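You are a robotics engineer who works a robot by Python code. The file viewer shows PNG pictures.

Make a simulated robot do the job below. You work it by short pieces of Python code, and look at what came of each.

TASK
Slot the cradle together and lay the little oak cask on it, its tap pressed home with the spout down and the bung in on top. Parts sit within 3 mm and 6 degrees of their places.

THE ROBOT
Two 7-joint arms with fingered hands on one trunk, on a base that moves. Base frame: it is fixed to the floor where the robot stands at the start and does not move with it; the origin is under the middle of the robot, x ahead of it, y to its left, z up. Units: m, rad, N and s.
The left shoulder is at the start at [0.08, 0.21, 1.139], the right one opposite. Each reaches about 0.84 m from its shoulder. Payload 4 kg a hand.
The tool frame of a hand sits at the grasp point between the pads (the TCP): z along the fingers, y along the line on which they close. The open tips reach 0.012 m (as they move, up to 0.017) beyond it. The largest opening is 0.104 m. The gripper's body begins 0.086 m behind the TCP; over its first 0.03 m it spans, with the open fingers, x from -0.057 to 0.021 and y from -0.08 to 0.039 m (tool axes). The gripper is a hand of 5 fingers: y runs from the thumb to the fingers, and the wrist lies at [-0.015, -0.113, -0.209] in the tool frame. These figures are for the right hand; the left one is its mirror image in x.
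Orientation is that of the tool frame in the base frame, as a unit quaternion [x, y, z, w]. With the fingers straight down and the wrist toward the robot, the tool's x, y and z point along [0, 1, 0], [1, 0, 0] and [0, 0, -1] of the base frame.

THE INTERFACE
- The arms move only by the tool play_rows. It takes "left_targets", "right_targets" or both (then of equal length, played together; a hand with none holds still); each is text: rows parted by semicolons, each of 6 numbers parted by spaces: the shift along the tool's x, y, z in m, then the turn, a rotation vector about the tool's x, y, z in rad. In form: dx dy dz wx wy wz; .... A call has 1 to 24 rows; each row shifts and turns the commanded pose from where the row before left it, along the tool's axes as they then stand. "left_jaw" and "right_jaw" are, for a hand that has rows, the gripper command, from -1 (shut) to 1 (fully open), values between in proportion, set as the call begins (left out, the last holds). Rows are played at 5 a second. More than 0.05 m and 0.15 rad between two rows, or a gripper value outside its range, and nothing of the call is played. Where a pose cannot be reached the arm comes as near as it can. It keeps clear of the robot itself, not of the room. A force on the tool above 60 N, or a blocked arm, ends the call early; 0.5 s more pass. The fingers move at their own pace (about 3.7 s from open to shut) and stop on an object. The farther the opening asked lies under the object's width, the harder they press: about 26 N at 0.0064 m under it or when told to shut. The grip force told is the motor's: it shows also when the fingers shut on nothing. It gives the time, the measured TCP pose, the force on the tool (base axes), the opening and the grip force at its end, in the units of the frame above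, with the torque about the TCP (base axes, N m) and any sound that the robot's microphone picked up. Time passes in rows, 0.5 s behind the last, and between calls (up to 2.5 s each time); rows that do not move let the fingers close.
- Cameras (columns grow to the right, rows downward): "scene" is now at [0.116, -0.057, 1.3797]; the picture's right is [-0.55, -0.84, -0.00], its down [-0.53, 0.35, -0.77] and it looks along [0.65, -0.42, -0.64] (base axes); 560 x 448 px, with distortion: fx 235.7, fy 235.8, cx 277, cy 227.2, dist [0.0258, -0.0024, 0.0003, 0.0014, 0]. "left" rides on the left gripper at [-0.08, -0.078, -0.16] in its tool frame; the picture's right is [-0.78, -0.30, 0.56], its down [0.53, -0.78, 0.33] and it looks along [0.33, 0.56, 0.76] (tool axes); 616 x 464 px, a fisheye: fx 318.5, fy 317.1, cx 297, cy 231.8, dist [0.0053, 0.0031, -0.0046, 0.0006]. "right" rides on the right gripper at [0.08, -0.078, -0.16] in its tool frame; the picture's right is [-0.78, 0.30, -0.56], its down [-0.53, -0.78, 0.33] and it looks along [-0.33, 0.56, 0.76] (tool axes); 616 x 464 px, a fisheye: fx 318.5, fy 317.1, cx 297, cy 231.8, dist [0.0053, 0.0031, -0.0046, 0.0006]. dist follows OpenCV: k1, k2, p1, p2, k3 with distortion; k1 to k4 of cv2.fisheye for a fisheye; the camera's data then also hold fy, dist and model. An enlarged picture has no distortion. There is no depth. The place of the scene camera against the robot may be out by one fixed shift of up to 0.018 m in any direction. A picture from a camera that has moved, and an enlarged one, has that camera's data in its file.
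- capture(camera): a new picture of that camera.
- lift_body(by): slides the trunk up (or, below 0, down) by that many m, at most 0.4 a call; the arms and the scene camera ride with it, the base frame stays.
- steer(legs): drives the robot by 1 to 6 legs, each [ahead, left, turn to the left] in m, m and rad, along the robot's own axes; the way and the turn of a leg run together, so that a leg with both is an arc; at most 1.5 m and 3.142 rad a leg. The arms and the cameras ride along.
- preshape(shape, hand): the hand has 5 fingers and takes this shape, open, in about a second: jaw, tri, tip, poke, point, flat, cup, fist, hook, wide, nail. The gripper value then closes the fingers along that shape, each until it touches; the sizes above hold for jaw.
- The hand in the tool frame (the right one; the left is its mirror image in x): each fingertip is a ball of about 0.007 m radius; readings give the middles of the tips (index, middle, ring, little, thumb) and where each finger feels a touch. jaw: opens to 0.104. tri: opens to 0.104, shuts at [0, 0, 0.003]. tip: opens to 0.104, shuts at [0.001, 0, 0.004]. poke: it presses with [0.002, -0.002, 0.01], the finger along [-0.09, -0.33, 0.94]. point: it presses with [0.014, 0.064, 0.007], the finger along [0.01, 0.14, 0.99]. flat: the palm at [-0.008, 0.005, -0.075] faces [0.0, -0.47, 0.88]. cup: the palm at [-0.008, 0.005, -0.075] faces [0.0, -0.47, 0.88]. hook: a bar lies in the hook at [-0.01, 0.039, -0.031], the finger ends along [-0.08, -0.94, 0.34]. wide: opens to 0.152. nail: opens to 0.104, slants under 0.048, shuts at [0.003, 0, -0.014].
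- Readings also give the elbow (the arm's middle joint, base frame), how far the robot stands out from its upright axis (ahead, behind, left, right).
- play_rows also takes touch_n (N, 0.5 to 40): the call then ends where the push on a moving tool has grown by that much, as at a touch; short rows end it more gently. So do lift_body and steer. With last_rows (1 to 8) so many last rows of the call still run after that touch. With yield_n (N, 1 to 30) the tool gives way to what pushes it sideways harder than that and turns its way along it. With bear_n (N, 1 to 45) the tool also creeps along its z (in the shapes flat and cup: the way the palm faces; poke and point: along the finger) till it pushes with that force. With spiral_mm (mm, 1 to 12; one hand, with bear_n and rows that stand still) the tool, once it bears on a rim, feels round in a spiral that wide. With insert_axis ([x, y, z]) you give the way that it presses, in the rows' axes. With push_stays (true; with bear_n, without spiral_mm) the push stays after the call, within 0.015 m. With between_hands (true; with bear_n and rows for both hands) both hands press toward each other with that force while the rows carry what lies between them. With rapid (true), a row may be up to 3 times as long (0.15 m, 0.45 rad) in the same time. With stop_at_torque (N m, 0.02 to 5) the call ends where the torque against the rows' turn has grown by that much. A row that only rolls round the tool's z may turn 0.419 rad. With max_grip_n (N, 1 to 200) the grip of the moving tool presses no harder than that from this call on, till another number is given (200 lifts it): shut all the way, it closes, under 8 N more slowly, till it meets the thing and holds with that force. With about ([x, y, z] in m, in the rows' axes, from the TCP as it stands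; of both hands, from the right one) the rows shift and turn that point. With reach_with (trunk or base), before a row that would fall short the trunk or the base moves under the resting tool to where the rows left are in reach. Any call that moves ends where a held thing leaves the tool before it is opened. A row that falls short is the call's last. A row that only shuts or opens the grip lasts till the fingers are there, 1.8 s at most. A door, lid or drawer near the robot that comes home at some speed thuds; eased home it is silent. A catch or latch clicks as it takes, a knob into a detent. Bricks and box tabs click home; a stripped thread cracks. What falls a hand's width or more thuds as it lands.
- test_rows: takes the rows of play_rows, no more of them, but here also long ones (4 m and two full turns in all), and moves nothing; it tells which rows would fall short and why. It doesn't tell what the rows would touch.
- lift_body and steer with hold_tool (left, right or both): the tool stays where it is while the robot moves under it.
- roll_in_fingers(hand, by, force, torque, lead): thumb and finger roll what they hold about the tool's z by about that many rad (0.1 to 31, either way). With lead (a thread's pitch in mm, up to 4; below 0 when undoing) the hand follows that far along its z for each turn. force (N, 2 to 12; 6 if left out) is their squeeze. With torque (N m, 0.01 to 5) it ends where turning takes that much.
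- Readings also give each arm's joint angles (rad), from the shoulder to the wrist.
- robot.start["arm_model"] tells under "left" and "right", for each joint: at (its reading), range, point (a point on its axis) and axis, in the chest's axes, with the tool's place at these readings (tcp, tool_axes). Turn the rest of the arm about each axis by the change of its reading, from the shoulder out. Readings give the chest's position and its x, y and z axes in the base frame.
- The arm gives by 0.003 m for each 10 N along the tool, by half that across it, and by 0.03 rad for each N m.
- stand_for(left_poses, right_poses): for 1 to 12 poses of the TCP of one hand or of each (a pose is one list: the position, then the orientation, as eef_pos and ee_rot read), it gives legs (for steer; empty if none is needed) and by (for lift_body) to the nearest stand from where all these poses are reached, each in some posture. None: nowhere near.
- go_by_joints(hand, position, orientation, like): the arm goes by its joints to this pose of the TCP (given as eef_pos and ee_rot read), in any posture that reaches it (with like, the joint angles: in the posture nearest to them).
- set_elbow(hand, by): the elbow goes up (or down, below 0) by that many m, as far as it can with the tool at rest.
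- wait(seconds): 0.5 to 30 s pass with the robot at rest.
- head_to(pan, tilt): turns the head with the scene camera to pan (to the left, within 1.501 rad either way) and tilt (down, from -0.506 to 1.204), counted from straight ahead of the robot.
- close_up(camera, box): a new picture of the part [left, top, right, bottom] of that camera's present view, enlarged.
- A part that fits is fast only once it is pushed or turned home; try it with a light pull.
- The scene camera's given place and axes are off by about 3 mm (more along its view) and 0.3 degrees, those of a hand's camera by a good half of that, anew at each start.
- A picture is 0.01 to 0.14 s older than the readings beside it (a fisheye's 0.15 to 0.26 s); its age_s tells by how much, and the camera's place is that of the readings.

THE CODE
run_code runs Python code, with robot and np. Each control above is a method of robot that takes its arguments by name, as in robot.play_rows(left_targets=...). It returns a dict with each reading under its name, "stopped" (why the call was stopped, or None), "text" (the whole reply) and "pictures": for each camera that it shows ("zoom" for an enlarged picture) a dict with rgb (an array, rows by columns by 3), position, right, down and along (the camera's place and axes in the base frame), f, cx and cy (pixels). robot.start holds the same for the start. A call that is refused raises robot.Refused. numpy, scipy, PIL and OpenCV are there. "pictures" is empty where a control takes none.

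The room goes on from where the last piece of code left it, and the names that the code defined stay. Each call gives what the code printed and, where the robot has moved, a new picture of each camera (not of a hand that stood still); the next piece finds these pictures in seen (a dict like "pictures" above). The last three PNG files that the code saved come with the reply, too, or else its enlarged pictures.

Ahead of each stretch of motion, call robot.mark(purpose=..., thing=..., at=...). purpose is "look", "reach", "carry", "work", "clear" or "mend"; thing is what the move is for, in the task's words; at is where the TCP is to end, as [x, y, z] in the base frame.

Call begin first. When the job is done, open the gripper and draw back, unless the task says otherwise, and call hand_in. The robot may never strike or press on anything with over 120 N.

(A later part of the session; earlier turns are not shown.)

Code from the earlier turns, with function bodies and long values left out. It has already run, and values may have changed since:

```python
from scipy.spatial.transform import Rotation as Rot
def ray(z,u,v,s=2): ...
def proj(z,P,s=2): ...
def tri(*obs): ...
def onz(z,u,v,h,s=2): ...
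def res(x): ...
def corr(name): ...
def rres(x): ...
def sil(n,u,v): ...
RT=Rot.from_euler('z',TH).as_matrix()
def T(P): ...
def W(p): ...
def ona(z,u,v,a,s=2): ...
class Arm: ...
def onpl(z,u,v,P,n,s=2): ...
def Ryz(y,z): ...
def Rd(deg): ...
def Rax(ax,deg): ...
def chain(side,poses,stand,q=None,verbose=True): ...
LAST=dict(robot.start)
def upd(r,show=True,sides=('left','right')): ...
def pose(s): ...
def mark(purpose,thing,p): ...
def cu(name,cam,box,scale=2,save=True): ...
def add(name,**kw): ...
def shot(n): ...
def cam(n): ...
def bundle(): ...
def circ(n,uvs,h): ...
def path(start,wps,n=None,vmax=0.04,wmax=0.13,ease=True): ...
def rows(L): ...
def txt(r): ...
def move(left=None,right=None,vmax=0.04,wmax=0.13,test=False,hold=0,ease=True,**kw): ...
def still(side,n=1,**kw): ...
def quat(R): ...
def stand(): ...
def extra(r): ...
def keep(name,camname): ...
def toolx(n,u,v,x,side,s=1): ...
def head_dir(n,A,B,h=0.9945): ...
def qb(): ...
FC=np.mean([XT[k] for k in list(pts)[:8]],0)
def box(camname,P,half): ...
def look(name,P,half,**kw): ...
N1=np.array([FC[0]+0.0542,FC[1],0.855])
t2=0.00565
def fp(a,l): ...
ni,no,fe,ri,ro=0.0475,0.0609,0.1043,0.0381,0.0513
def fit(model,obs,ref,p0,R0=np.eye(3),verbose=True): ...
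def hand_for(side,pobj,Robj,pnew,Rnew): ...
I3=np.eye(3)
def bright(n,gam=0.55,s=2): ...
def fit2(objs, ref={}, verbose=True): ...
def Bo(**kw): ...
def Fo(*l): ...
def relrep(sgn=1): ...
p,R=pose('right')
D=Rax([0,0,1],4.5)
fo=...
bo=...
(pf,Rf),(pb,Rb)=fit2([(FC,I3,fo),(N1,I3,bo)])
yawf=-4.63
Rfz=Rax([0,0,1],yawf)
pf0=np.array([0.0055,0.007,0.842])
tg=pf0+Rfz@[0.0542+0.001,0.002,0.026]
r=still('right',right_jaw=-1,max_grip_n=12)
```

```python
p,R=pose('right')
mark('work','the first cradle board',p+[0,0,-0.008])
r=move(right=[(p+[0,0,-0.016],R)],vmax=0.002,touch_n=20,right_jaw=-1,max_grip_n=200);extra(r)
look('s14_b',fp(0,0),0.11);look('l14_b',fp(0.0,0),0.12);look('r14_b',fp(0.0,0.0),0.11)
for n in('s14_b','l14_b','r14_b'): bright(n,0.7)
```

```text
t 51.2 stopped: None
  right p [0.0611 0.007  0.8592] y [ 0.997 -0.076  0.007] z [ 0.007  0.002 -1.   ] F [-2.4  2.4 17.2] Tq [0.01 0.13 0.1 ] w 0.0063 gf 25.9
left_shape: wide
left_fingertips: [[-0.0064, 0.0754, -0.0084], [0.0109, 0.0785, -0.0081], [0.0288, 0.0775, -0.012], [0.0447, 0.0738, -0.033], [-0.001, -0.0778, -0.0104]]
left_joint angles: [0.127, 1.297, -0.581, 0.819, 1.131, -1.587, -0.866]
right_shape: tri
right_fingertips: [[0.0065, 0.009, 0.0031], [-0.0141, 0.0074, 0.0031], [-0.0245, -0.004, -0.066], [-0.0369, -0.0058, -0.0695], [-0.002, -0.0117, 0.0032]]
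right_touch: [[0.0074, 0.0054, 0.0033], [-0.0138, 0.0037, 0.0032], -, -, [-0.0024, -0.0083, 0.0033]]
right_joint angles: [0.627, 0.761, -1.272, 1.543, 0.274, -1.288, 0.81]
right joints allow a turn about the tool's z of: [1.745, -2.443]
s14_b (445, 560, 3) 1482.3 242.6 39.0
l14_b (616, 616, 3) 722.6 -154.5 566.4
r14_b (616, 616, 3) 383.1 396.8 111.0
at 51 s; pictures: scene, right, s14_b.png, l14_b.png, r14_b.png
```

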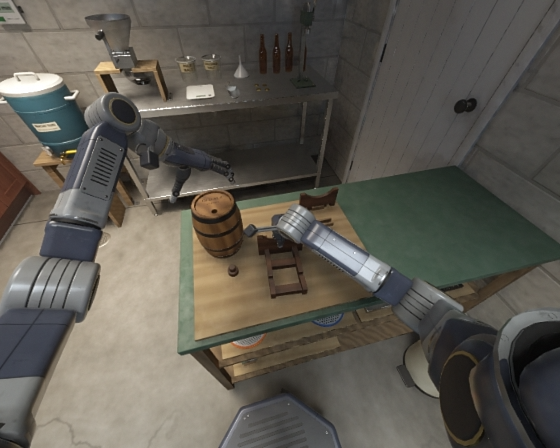

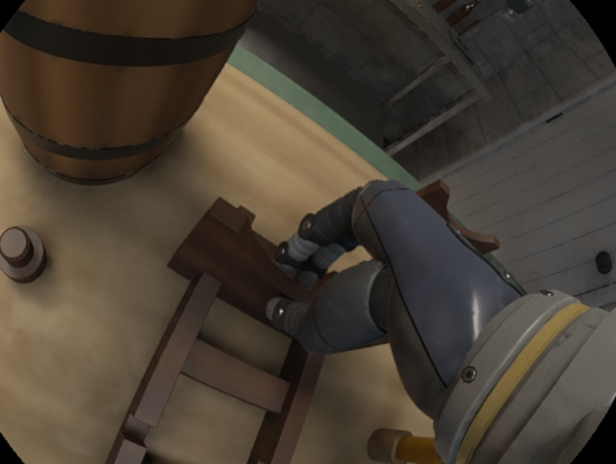

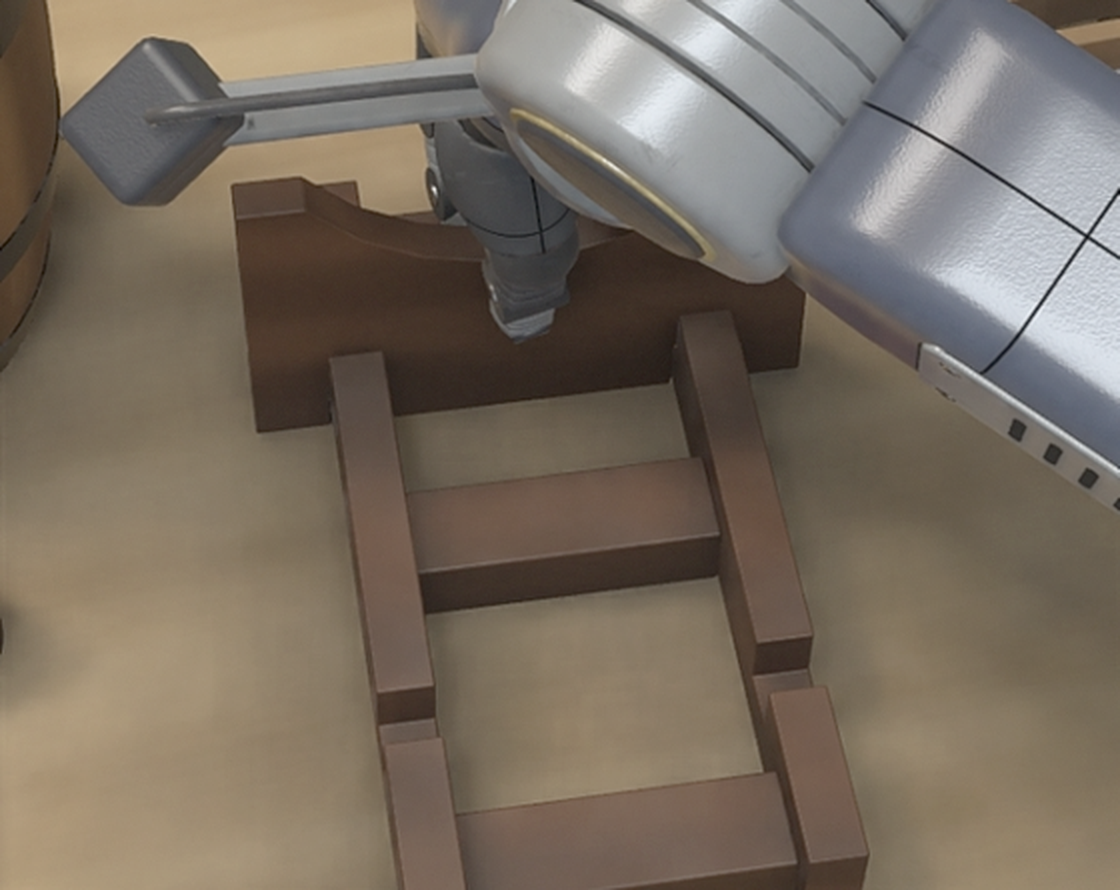

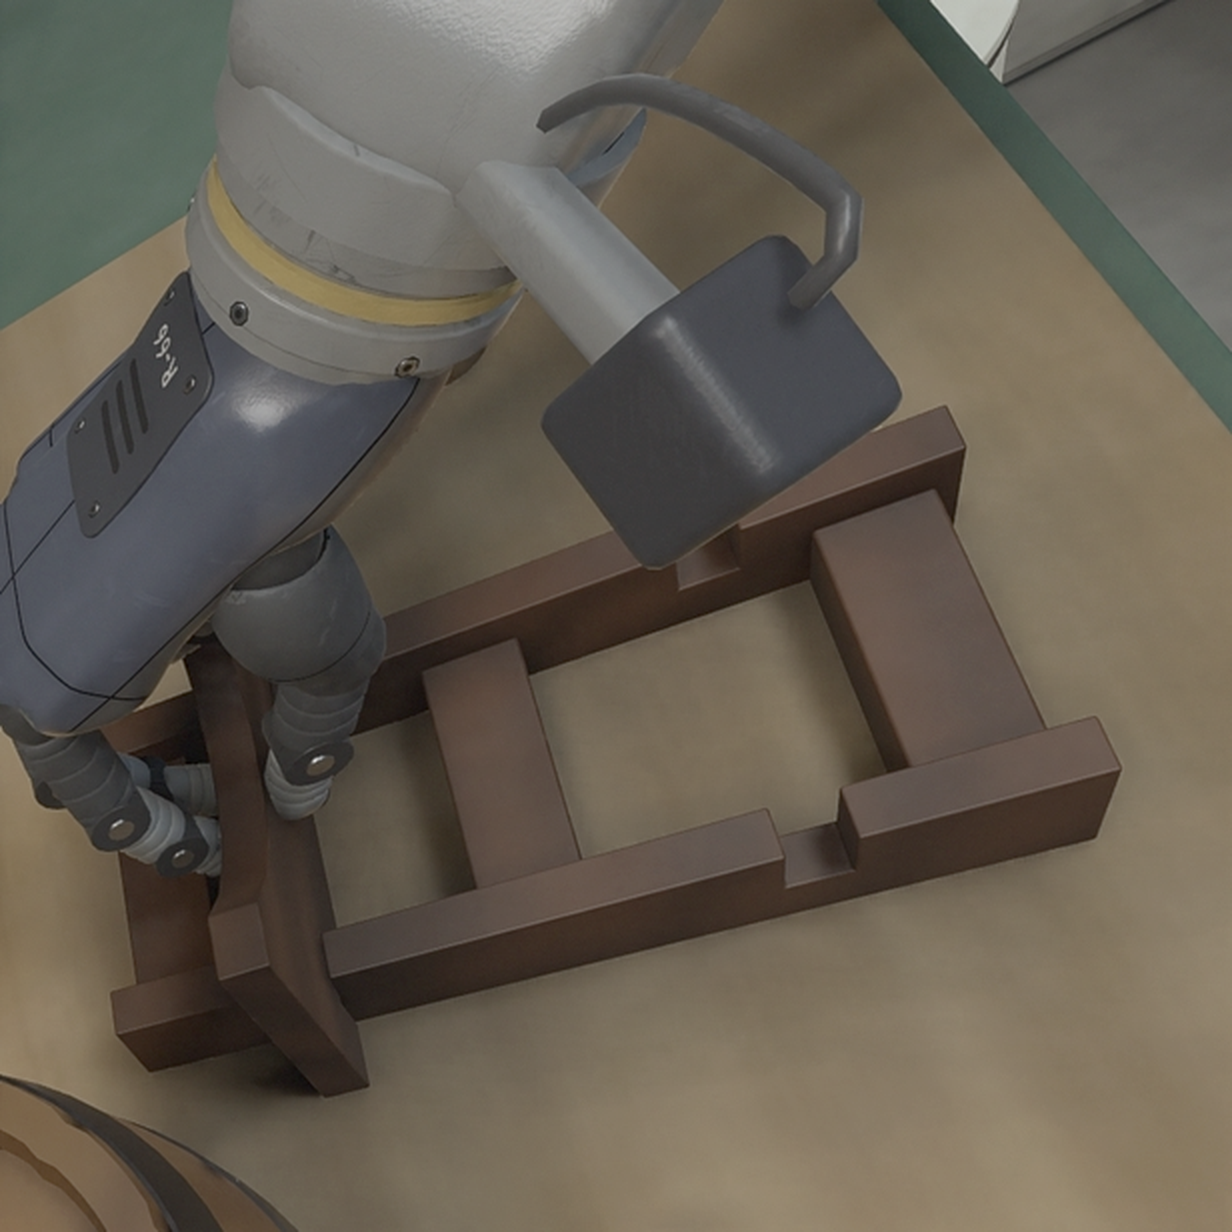

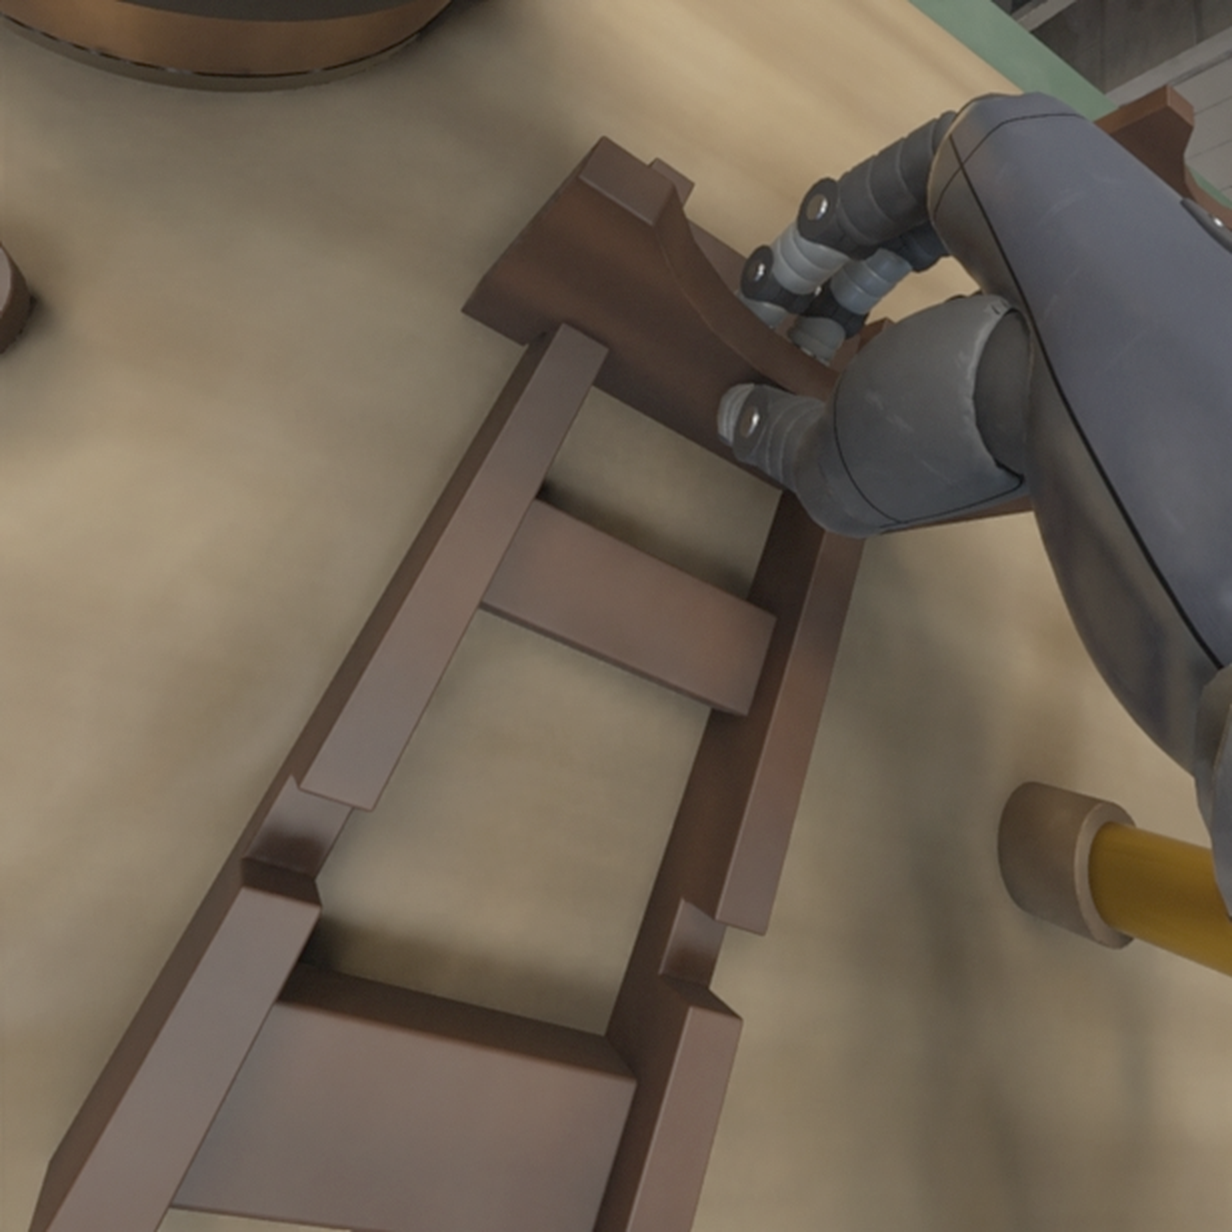

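```python
fo={'s14_b':Fo((ni,ro,330,357),(ni,ri,382,351),(ni,-ri,678,316),(ni,-ro,730,309),(-ni,ro,377,694),(-ni,ri,434,688),(-ni,-ri,755,643),(-ni,-ro,811,636),(-no,ro,385,745),(-no,ri,442,738),(-no,-ri,770,694),(-no,-ro,826,686),(-fe,-ri,808,862),(-fe,-ro,868,854),(fe,ri,356,181)),
'l14_b':Fo((fe,ri,110,993),(fe,ro,115,1034),(ni,ri,323,932),(ni,ro,331,976),(-ni,ri,768,808),(-ni,ro,785,857),(-no,ri,839,788),(-no,ro,859,837),(-fe,ri,1097,715),(-fe,ro,1122,768),(-fe,-ri,967,447),(-fe,-ro,946,405))+[((fe,ro,-0.029),(151,1072)),((-fe,ro,-0.029),(1096,838))],
'r14_b':Fo((ni,ro,563,323),(ni,ri,609,350),(-ni,ro,301,788),(-ni,ri,372,811),(-no,ro,244,886),(-no,ri,320,908),(-ni,-ri,715,920),(-ni,-ro,765,935),(-no,-ri,692,1005),(-no,-ro,743,1020),(fe,ro,656,157),(fe,ri,694,183))}
bo={'s14_b':Bo(FBL=(257,433),FBR=(797,366),FTL=(235,219),BTL=(231,184),FHL=(306,211),BHL=(301,177)),'l14_b':Bo(FTL=(268,965),BTL=(218,979),FHL=(258,901),BHL=(209,914),FBL=(370,1085),BBL=(325,1097)),
'r14_b':Bo(FBL=(461,311),FTL=(578,177),BTL=(604,135),FHL=(654,227),BHL=(677,187))}
(pf,Rf),(pb,Rb)=fit2([(FC,I3,fo),(N1,I3,bo)]);relrep()
z=fit2.cs['l14_b']
for uv in [(787,888),(852,868),(1096,838),(151,1072)]:
    print(Rf.T@(T(onpl(z,*uv,W(pf+Rf@[0,ro,0]),RT@Rf[:,1]))-pf))
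```

```text
obj 0 [0.0029 0.0087 0.842 ] [-0.07 -0.56 -5.24]
obj 1 [0.0559 0.0038 0.814 ] [ 0.46  3.91 -5.42]
rms 0.57 max 1.53 {'l14': array([-0.1, -0.4, -0.5,  0. , -0.5,  0.7]), 'r14': array([-0.9, -0.1,  0.8, -0.4,  0.2, -1.1]), 's14': array([ 1. ,  0.5, -0.3,  1.3, -1.1,  1.7])}
rel [-0.0013  0.0001 -0.0286] [ 0.3222  4.4852 -0.186 ]
[-0.     -0.     -0.0139]
[-0.0003 -0.     -0.0144]
[-0.0484  0.0513 -0.0155]
[-0.0605  0.0513 -0.0138]
[-0.1044  0.0513 -0.0296]
[ 0.1038  0.0513 -0.0294]
at 51 s; pictures: none, as the robot has not moved
```

```python
p,R=pose('right')
r=move(right=[(p+Rf@[-0.003,0,0]+[0,0,0.004],Rax([0,1,0],-2)@R)],vmax=0.002,wmax=0.02,ease=False)
mark('clear','the first cradle board',p+[0,0,0.06])
r=still('right',right_jaw=-0.3)
p,R=pose('right')
B2=np.array([0.2243,-0.1874,0.813]);g=np.array([0.001,0.001,0.044])
mark('reach','the second cradle board',B2+g)
r=move(right=[(p+[0,0,0.03],R),(p+[0.02,-0.02,0.065],R),(B2+g+[-0.015,0.015,0.068],Rd(0)),(B2+g+[0,0,0.035],Rd(0))],vmax=0.025);extra(r)
look('s15_b',fp(0,0),0.12);look('l15_b',fp(0.01,0),0.125);look('r15_b',B2+[0,0.03,0.05],0.07)
for n in('s15_b','l15_b','r15_b'): bright(n,0.7)
```

```text
t 52.2 stopped: None
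  right p [0.057  0.0061 0.8601] y [ 0.997 -0.076  0.033] z [ 0.034  0.004 -0.999] F [-0.6  2.3  7.5] Tq [-0.   -0.02  0.13] w 0.0064 gf 26.1
t 55.5 stopped: None
  right p [0.0575 0.003  0.8595] y [ 0.997 -0.076  0.033] z [ 0.034  0.004 -0.999] F [0.2 0.2 0.3] Tq [-0.02  0.05  0.01] w 0.0362 gf 0.1
t 59.3 stopped: None
  right p [ 0.2249 -0.1873  0.8866] y [ 1.    -0.008  0.   ] z [ 0.  0. -1.] F [0.9 0.6 0.4] Tq [0.02 0.02 0.  ] w 0.0362 gf 0.0
left_shape: wide
left_fingertips: [[-0.0064, 0.0754, -0.0084], [0.0109, 0.0785, -0.0081], [0.0288, 0.0775, -0.012], [0.0447, 0.0738, -0.033], [-0.001, -0.0778, -0.0104]]
left_joint angles: [0.131, 1.292, -0.581, 0.833, 1.131, -1.59, -0.86]
right_shape: tri
right_fingertips: [[0.0097, 0.0254, 0.0047], [-0.0079, 0.025, 0.004], [-0.0251, -0.006, -0.0553], [-0.0358, -0.0085, -0.0613], [-0.0006, -0.0256, 0.0032]]
right_joint angles: [0.51, 1.161, -0.965, 0.627, 0.848, -0.902, 0.005]
right joints allow a turn about the tool's z of: [1.047, -0.524]
s15_b (445, 560, 3) 1350.1 245.7 52.4
l15_b (616, 616, 3) 700.3 -126.9 550.3
r15_b (616, 616, 3) 754.7 492.9 173.1
at 59 s; pictures: scene, right, s15_b.png, l15_b.png, r15_b.png
```

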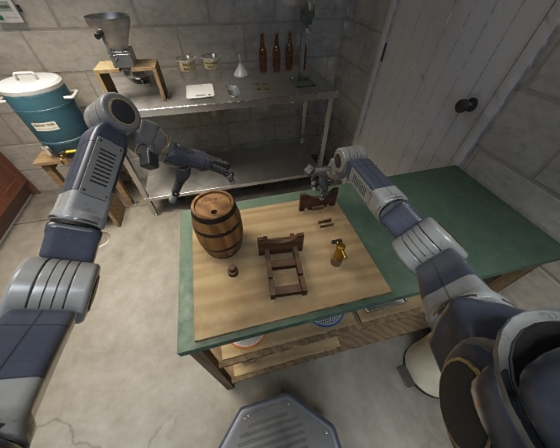

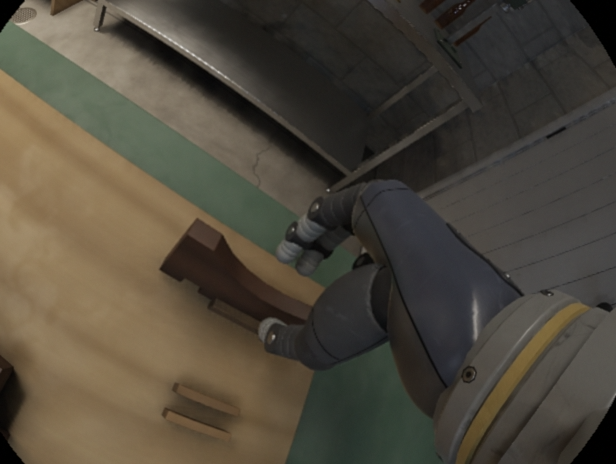

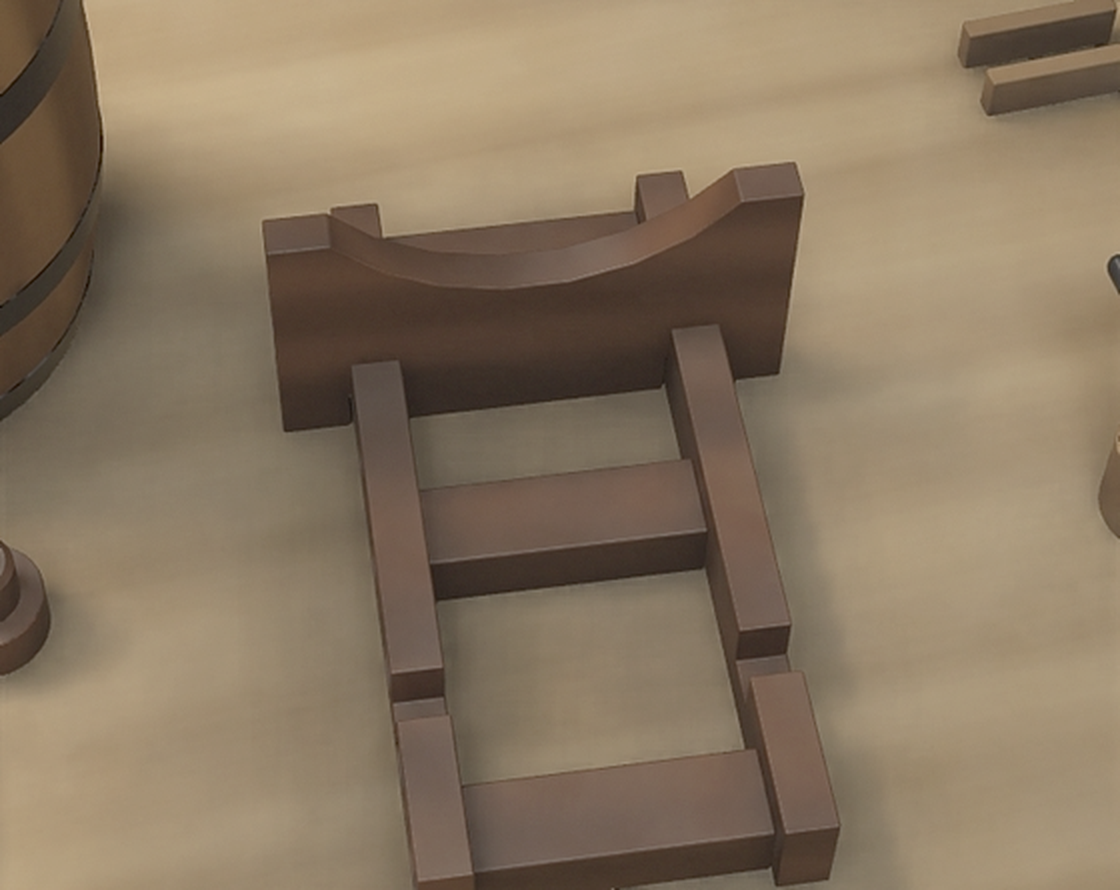

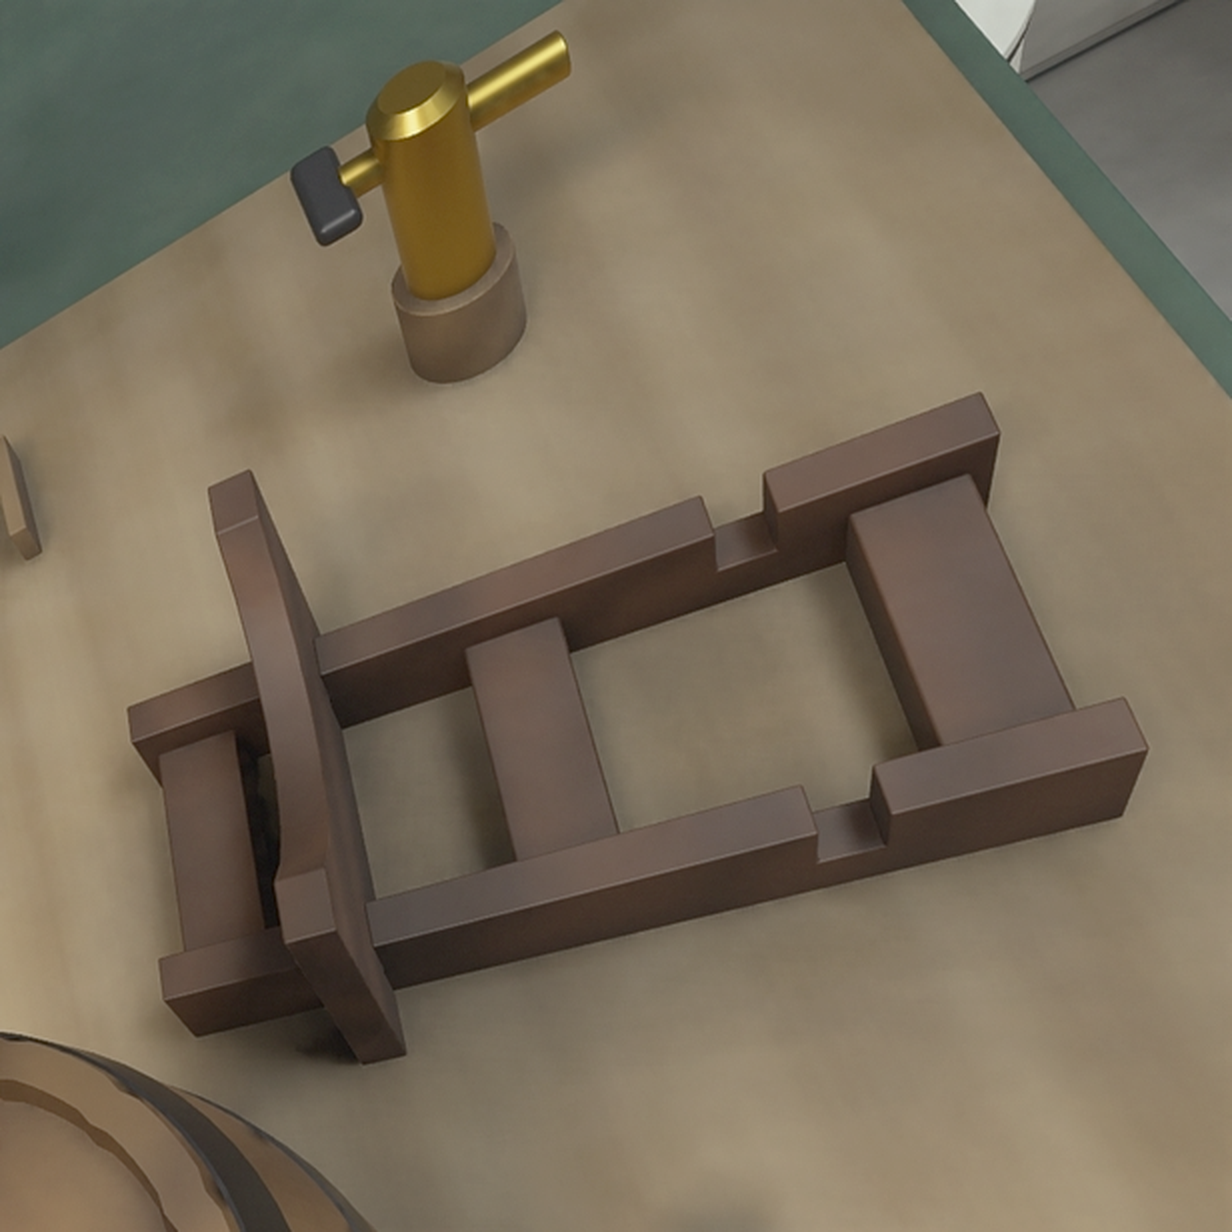

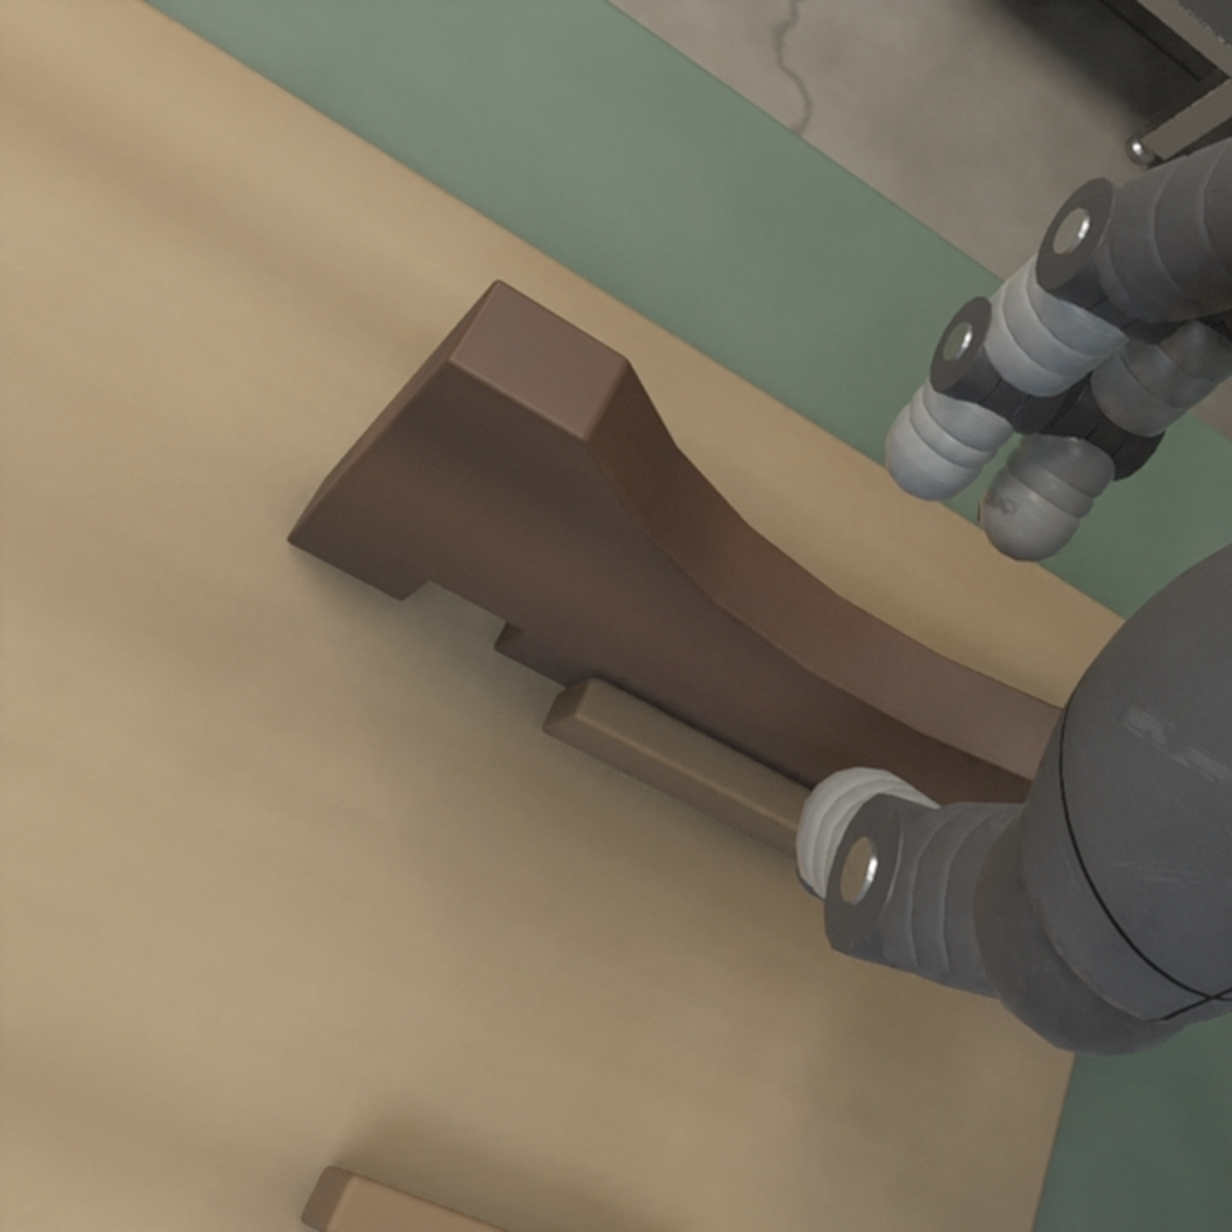

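```python
fo={'s15_b':Fo((ni,ro,352,366),(ni,ri,399,361),(ni,-ri,671,329),(ni,-ro,718,324),(-ni,ro,391,673),(-ni,ri,443,668),(-ni,-ri,738,631),(-ni,-ro,790,625),(-no,ro,397,721),(-no,ri,450,715),(-no,-ri,750,678),(-no,-ro,803,671),(-fe,-ri,785,834),(-fe,-ro,840,826),(fe,ri,378,203),(fe,-ri,636,176),(fe,-ro,681,170),(-fe,ro,416,882),(-fe,ri,472,875)),
'l15_b':Fo((fe,ri,159,960),(fe,ro,163,1000),(ni,ri,366,903),(ni,ro,374,947),(-ni,ri,802,786),(-ni,ro,818,835),(-no,ri,872,767),(-no,ro,891,815),(-fe,ri,1125,697),(-fe,ro,1149,748),(-fe,-ri,1001,432),(-fe,-ro,980,392),(fe,-ro,127,709),(fe,-ri,131,741),(-no,-ro,763,474),(-no,-ri,778,513),(-ni,-ro,701,496),(-ni,-ri,715,535))+[((fe,ro,-0.0295),(198,1037)),((-fe,ro,-0.0295),(1122,817))]}
bo={'s15_b':Bo(FBL=(284,432),FBR=(779,373),FTL=(265,253),BTL=(262,221),FHL=(331,246),BHL=(327,214),FTR=(804,194),BTR=(797,162),FHR=(739,202),BHR=(732,169)),'l15_b':Bo(FTL=(335,932),BTL=(284,945),FHL=(324,869),BHL=(275,882),FBL=(407,1053),BBL=(363,1065),FTR=(249,470),BTR=(207,488))}
(pf,Rf),(pb,Rb)=fit2([(FC,I3,fo),(N1,I3,bo)]);relrep()
print([T(onz(cam('r15_b'),u,v,0.894)) for u,v in [(449,358),(498,279)]])
r=move(right=[(B2+g,Rd(0))],vmax=0.012,right_jaw=-0.5)
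r=still('right',right_jaw=-1,max_grip_n=14);extra(r)
p,R=pose('right')
yawf=np.degrees(np.arctan2(Rf[1,0],Rf[0,0]));Rfz=Rax([0,0,1],yawf)
N2=pf+Rfz@[-0.0542,0,0];N2[2]=0.8418
tg,Rt=hand_for('right',B2,I3,N2+[0,0,-0.029],Rfz)
mark('carry','the second cradle board',tg)
# the board passes in front of the first board's horn (top 0.894) and over the tap (top 0.904)
r=move(right=[(p+[0,0,0.012],R),(p+[0,0,0.03],R),(p+[-0.06,0.03,0.10],R),(tg+[0.1,-0.07,0.112],Rt),(tg+[0.01,-0.005,0.095],Rt),(tg+[0,0,0.036],Rt)],vmax=0.024,hold=1);extra(r)
look('s16_b',N2,0.085);look('l16_b',N2+[0,0,0.01],0.1);look('r16_b',N2+[0,0.0,0.01],0.095)
for n in('s16_b','l16_b','r16_b'): bright(n,0.7)
```

```text
obj 0 [0.0007 0.0068 0.8426] [-0.11 -0.23 -5.99]
obj 1 [0.0549 0.0012 0.8138] [ 0.    0.2  -5.91]
rms 0.52 max 1.37 {'l15': array([-0.6, -0.3,  0.4,  0.3,  0.3, -0.6]), 's15': array([ 0.6,  0.3, -0.4,  0.1, -0.1,  1.1])}
rel [ 0.0002  0.0002 -0.029 ] [0.0899 0.4386 0.0839]
[ 0.0002  0.0001 -0.0144]
[ 0.0003  0.0001 -0.0145]
[array([ 0.2198, -0.1148,  0.894 ]), array([ 0.2309, -0.1148,  0.894 ])]
t 60.4 stopped: None
  right p [ 0.2248 -0.187   0.8567] y [1.    0.002 0.003] z [ 0.003 -0.002 -1.   ] F [-0.1 -0.8 -0.1] Tq [ 0.02 -0.   -0.01] w 0.0225 gf 0.1
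t 61.9 stopped: None
  right p [ 0.2248 -0.1871  0.8564] y [1.    0.002 0.003] z [ 0.003 -0.002 -1.   ] F [ 0.5 -0.   0. ] Tq [ 0.03 -0.03 -0.01] w 0.0074 gf 14.4
left_mean force: [-0.07, 0.05, 0.1]
left_shape: wide
left_fingertips: [[-0.0064, 0.0754, -0.0084], [0.0109, 0.0785, -0.0081], [0.0288, 0.0775, -0.012], [0.0447, 0.0738, -0.033], [-0.001, -0.0778, -0.0104]]
left_joint angles: [0.131, 1.292, -0.581, 0.834, 1.131, -1.59, -0.859]
right_mean force: [0.31, 0.16, 0.25]
right_shape: tri
right_fingertips: [[0.0089, 0.01, 0.0036], [-0.0089, 0.0097, 0.0039], [-0.0256, -0.0073, -0.0606], [-0.0363, -0.0069, -0.067], [-0.0004, -0.0117, 0.0028]]
right_touch: [[0.0092, 0.0047, 0.0032], [-0.0092, 0.006, 0.0041], -, -, [0.0001, -0.0058, 0.0025]]
right_joint angles: [0.482, 1.129, -0.953, 0.553, 0.859, -0.833, -0.047]
right joints allow a turn about the tool's z of: [1.047, -0.349]
t 66.9 stopped: None
  right p [-0.0525  0.0125  0.8936] y [ 0.995 -0.102  0.002] z [ 0.001 -0.008 -1.   ] F [-0.   1.  -1.3] Tq [ 0.03 -0.01 -0.04] w 0.0072 gf 13.7
left_shape: wide
left_fingertips: [[-0.0064, 0.0754, -0.0084], [0.0109, 0.0785, -0.0081], [0.0288, 0.0775, -0.012], [0.0447, 0.0738, -0.033], [-0.001, -0.0778, -0.0104]]
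left_joint angles: [0.129, 1.295, -0.581, 0.827, 1.131, -1.588, -0.862]
right_shape: tri
right_fingertips: [[0.0089, 0.01, 0.0036], [-0.0079, 0.0103, 0.0043], [-0.0245, -0.0057, -0.0653], [-0.0374, -0.0056, -0.0708], [-0.0004, -0.0117, 0.0028]]
right_touch: [[0.0082, 0.0042, 0.004], [-0.0089, 0.0057, 0.0039], -, -, [-0.0002, -0.007, 0.0031]]
right_joint angles: [0.874, 0.693, -1.552, 2.009, 0.182, -1.574, 0.972]
right joints allow a turn about the tool's z of: [0.524, -4.014]
s16_b (445, 560, 3) 1817.6 222.5 -137.1
l16_b (616, 616, 3) 681.6 -277.3 603.5
r16_b (616, 616, 3) 584.2 408.7 127.4
at 67 s; pictures: scene, right, s16_b.png, l16_b.png, r16_b.png
```

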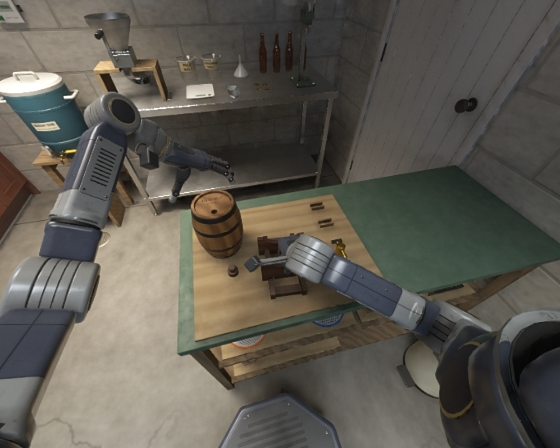

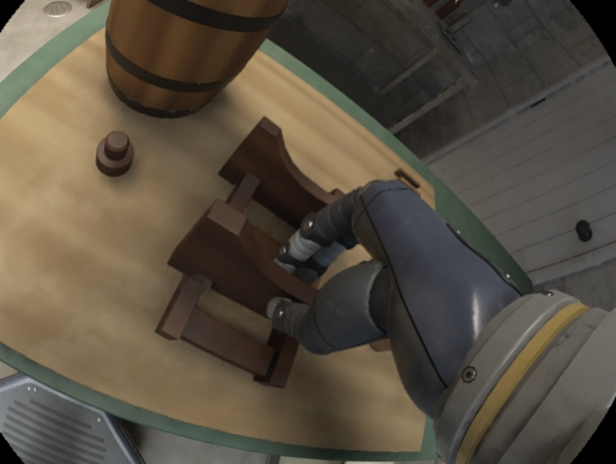

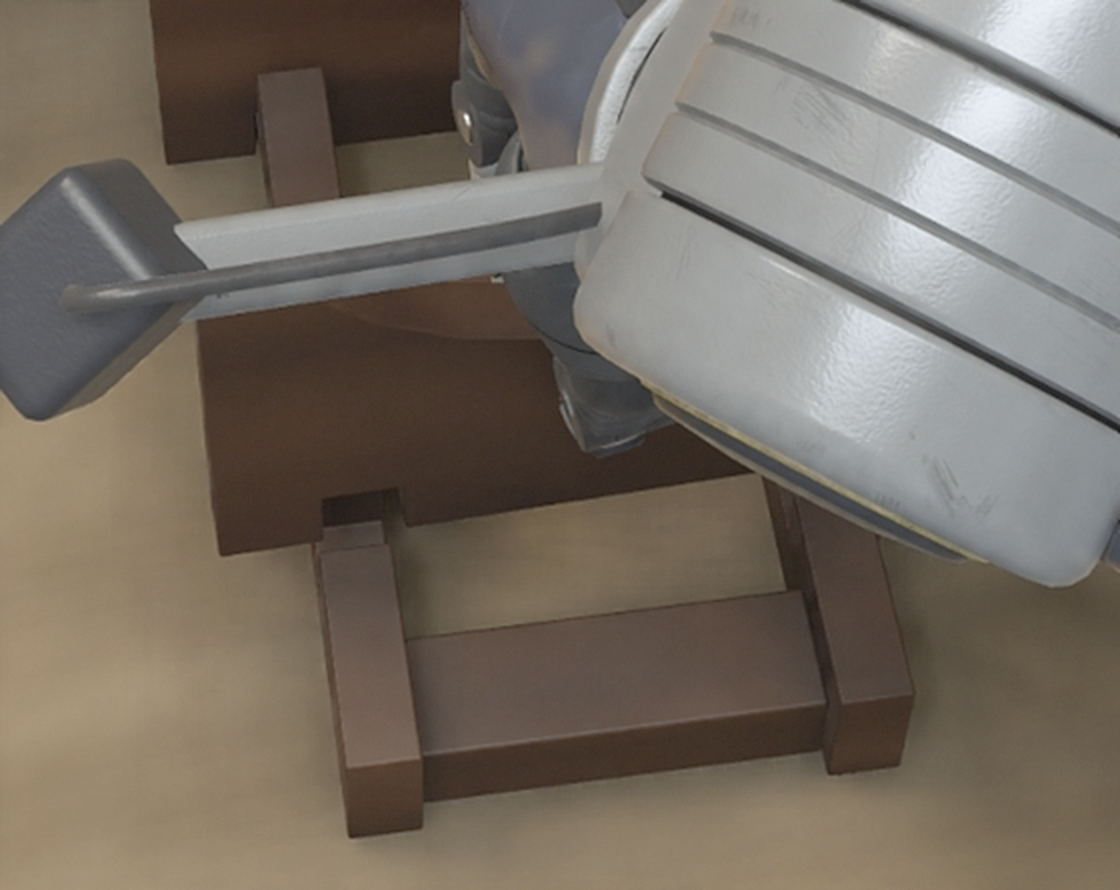

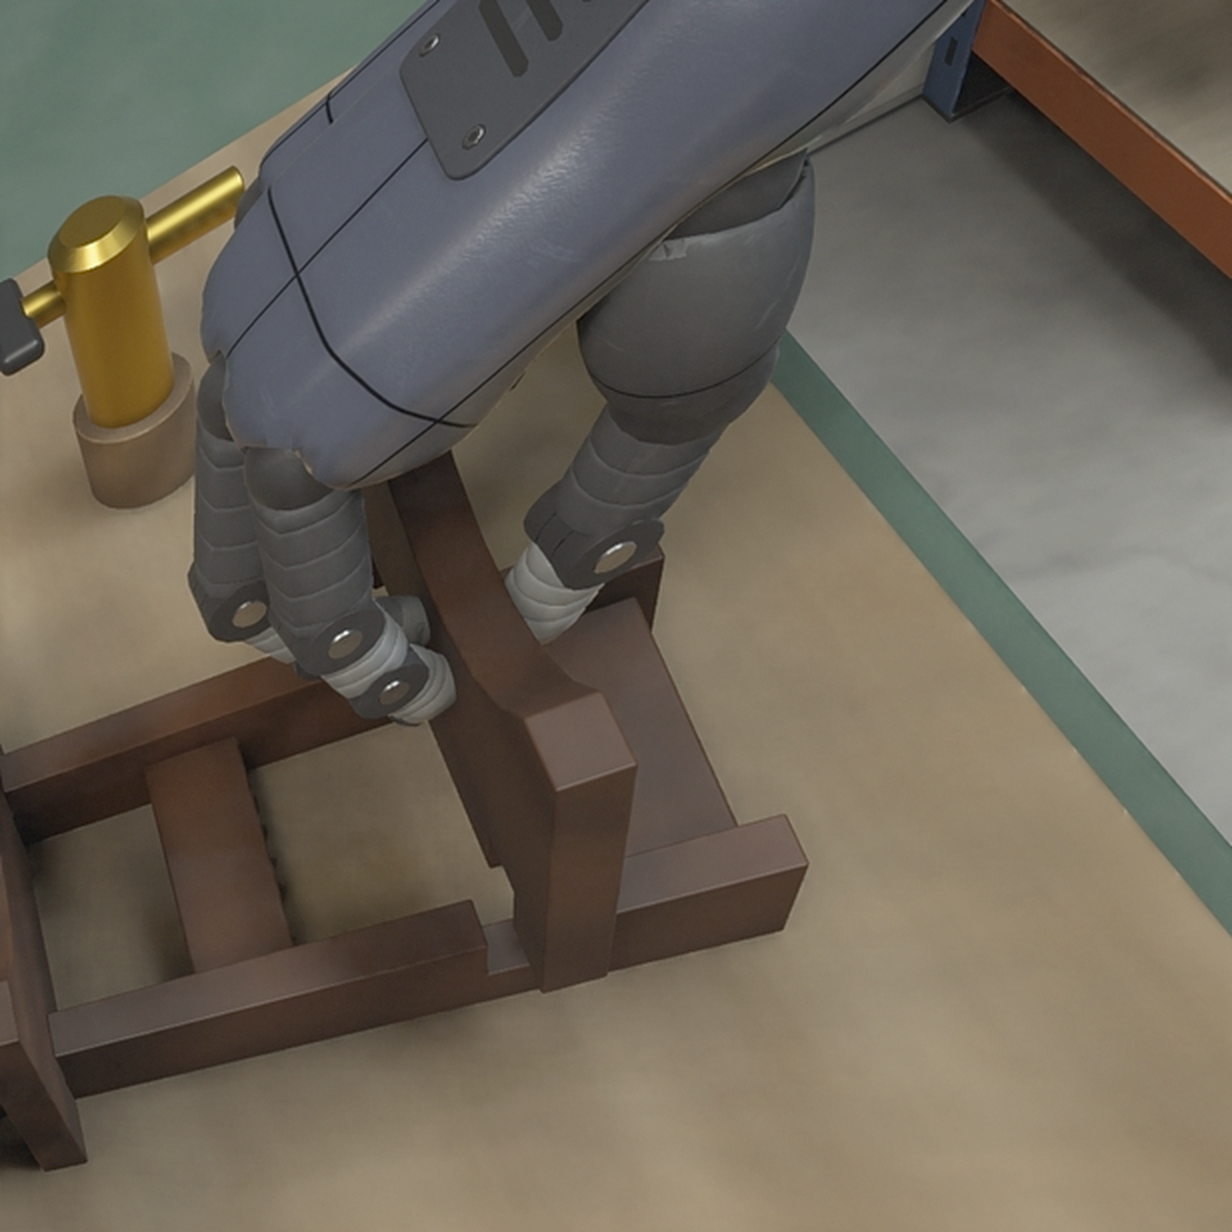

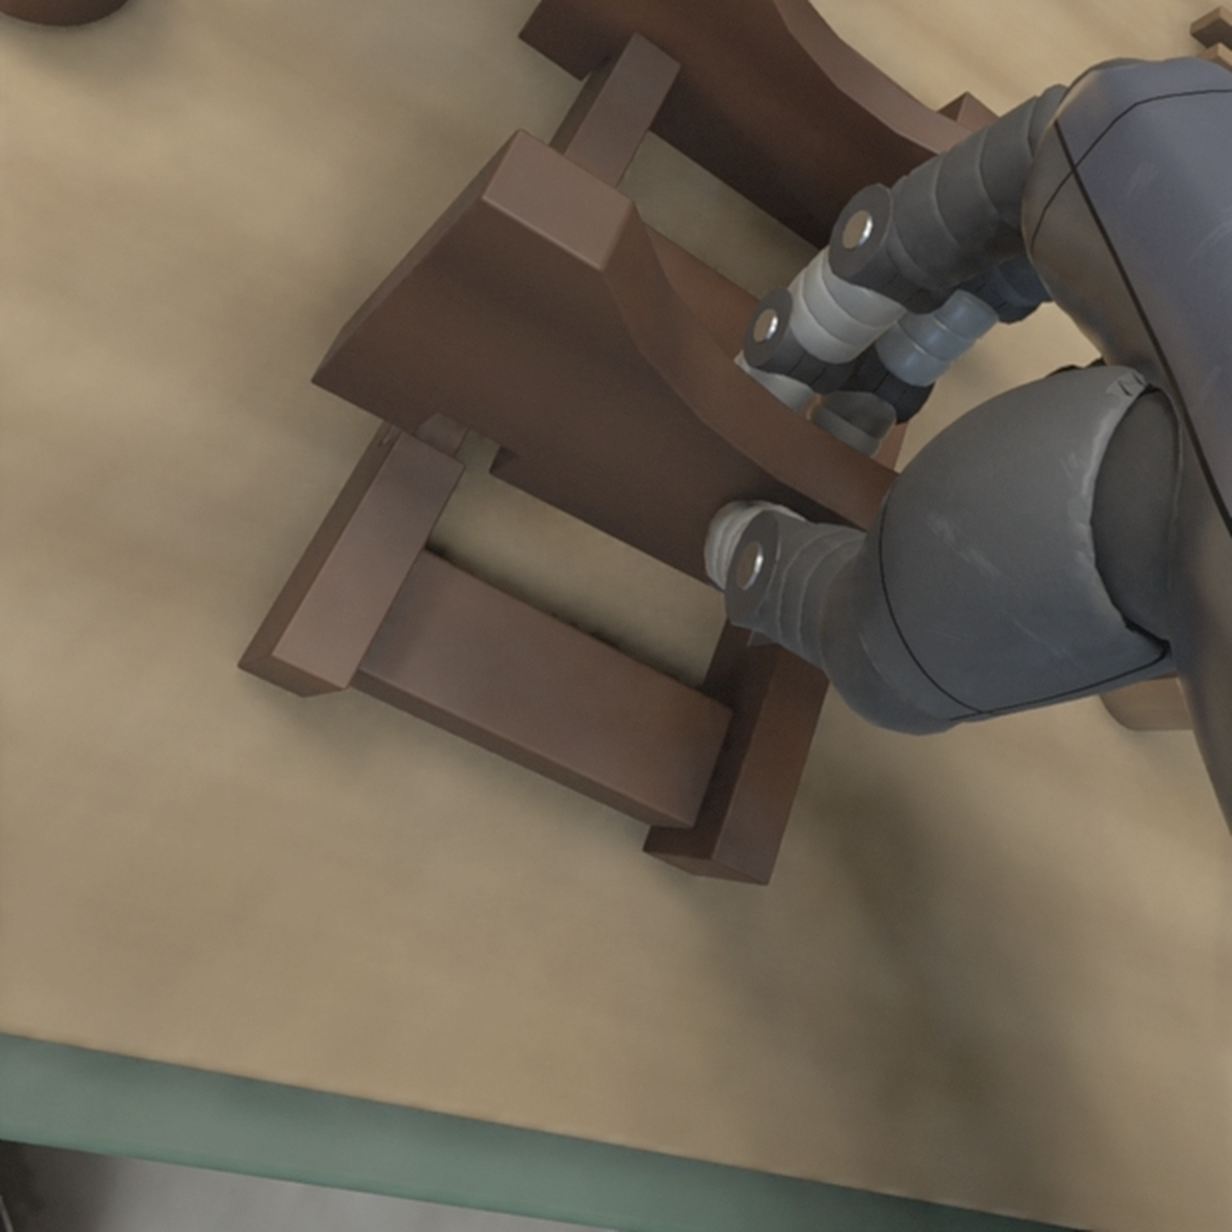

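```python
fo={'s16_b':Fo((ni,ro,258,74),(ni,ri,321,67),(-no,ro,320,551),(-no,ri,388,544),(-fe,ro,346,767),(-fe,ri,421,758),(-fe,-ri,840,701),(-fe,-ro,915,692)),
'l16_b':Fo((ni,ri,48,1015),(ni,ro,56,1058),(-ni,ri,471,899),(-ni,ro,486,948),(-fe,ri,784,814),(-fe,ro,808,863),(-fe,-ri,664,556)),
'r16_b':Fo((ni,ro,636,32),(ni,ri,681,66),(-no,ro,401,431),(-no,ri,466,464),(-fe,ro,272,654),(-fe,ri,345,689),(-fe,-ri,710,859),(-fe,-ro,769,885))}
bo={'s16_b':Bo(FBL=(220,557),FSL=(405,528)),'l16_b':Bo(FTL=(636,765),BTL=(556,790),FHL=(602,693),BHL=(524,718),FBL=(608,975),BBL=(541,992))+[((t2,0.0362,0),(489,867))],
'r16_b':Bo(FBL=(311,380),FTL=(482,198),BTL=(521,128),FHL=(602,270),BHL=(636,203),FSL=(489,472))}
(pf,Rf),(pb,Rb)=fit2([(pf,Rfz,fo),(N2,Rfz,bo)]);relrep(-1)
```

```text
obj 0 [0.0023 0.0068 0.8417] [-0.57 -0.48  0.12]
obj 1 [-0.0542  0.0116  0.8493] [0.39 1.07 1.8 ]
rms 0.65 max 1.58 {'l16': array([ 0.3, -0.7, -0.3,  0.5, -0.7, -0.8]), 'r16': array([-1. ,  0.6,  0.7, -1.1,  0.2,  0.8]), 's16': array([ 0.7,  0.1, -0.4,  0.6, -0.7,  0.9])}
rel [-0.0024 -0.001   0.0081] [0.808  1.6361 1.6865]
[-0.0033 -0.0013  0.0233]
[-0.0007 -0.0012  0.022 ]
at 67 s; pictures: none, as the robot has not moved
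```

```python
def seat(dz): return pf+Rf@[-0.0542,0,0]+[0,0,dz]
Rseat=Rot.from_rotvec(0.5*Rot.from_matrix(Rf@Rfz.T).as_rotvec()).as_matrix()@Rfz
w1=hand_for('right',pb,Rb,seat(0.002),Rseat);w2=hand_for('right',pb,Rb,seat(-0.0115),Rseat)
r=move(right=[w1,w2],vmax=0.005,wmax=0.05,touch_n=3)
look('s17_b',N2,0.085);look('l17_b',N2+[0,0,0.01],0.1);look('r17_b',N2+[0,0.0,0.0],0.095)
for n in('s17_b','l17_b','r17_b'): bright(n,0.7)
```

```text
t 68.4 stopped: None
  right p [-0.0517  0.0148  0.8739] y [ 0.991 -0.132  0.023] z [ 0.021 -0.012 -1.   ] F [-0.5 -1.  -1. ] Tq [-0.01 -0.   -0.02] w 0.0072 gf 14.0
s17_b (445, 560, 3) 1817.6 222.5 -137.1
l17_b (616, 616, 3) 681.6 -277.3 603.5
r17_b (616, 616, 3) 558.9 380.8 130.1
at 68 s; pictures: scene, right, s17_b.png, l17_b.png, r17_b.png
```

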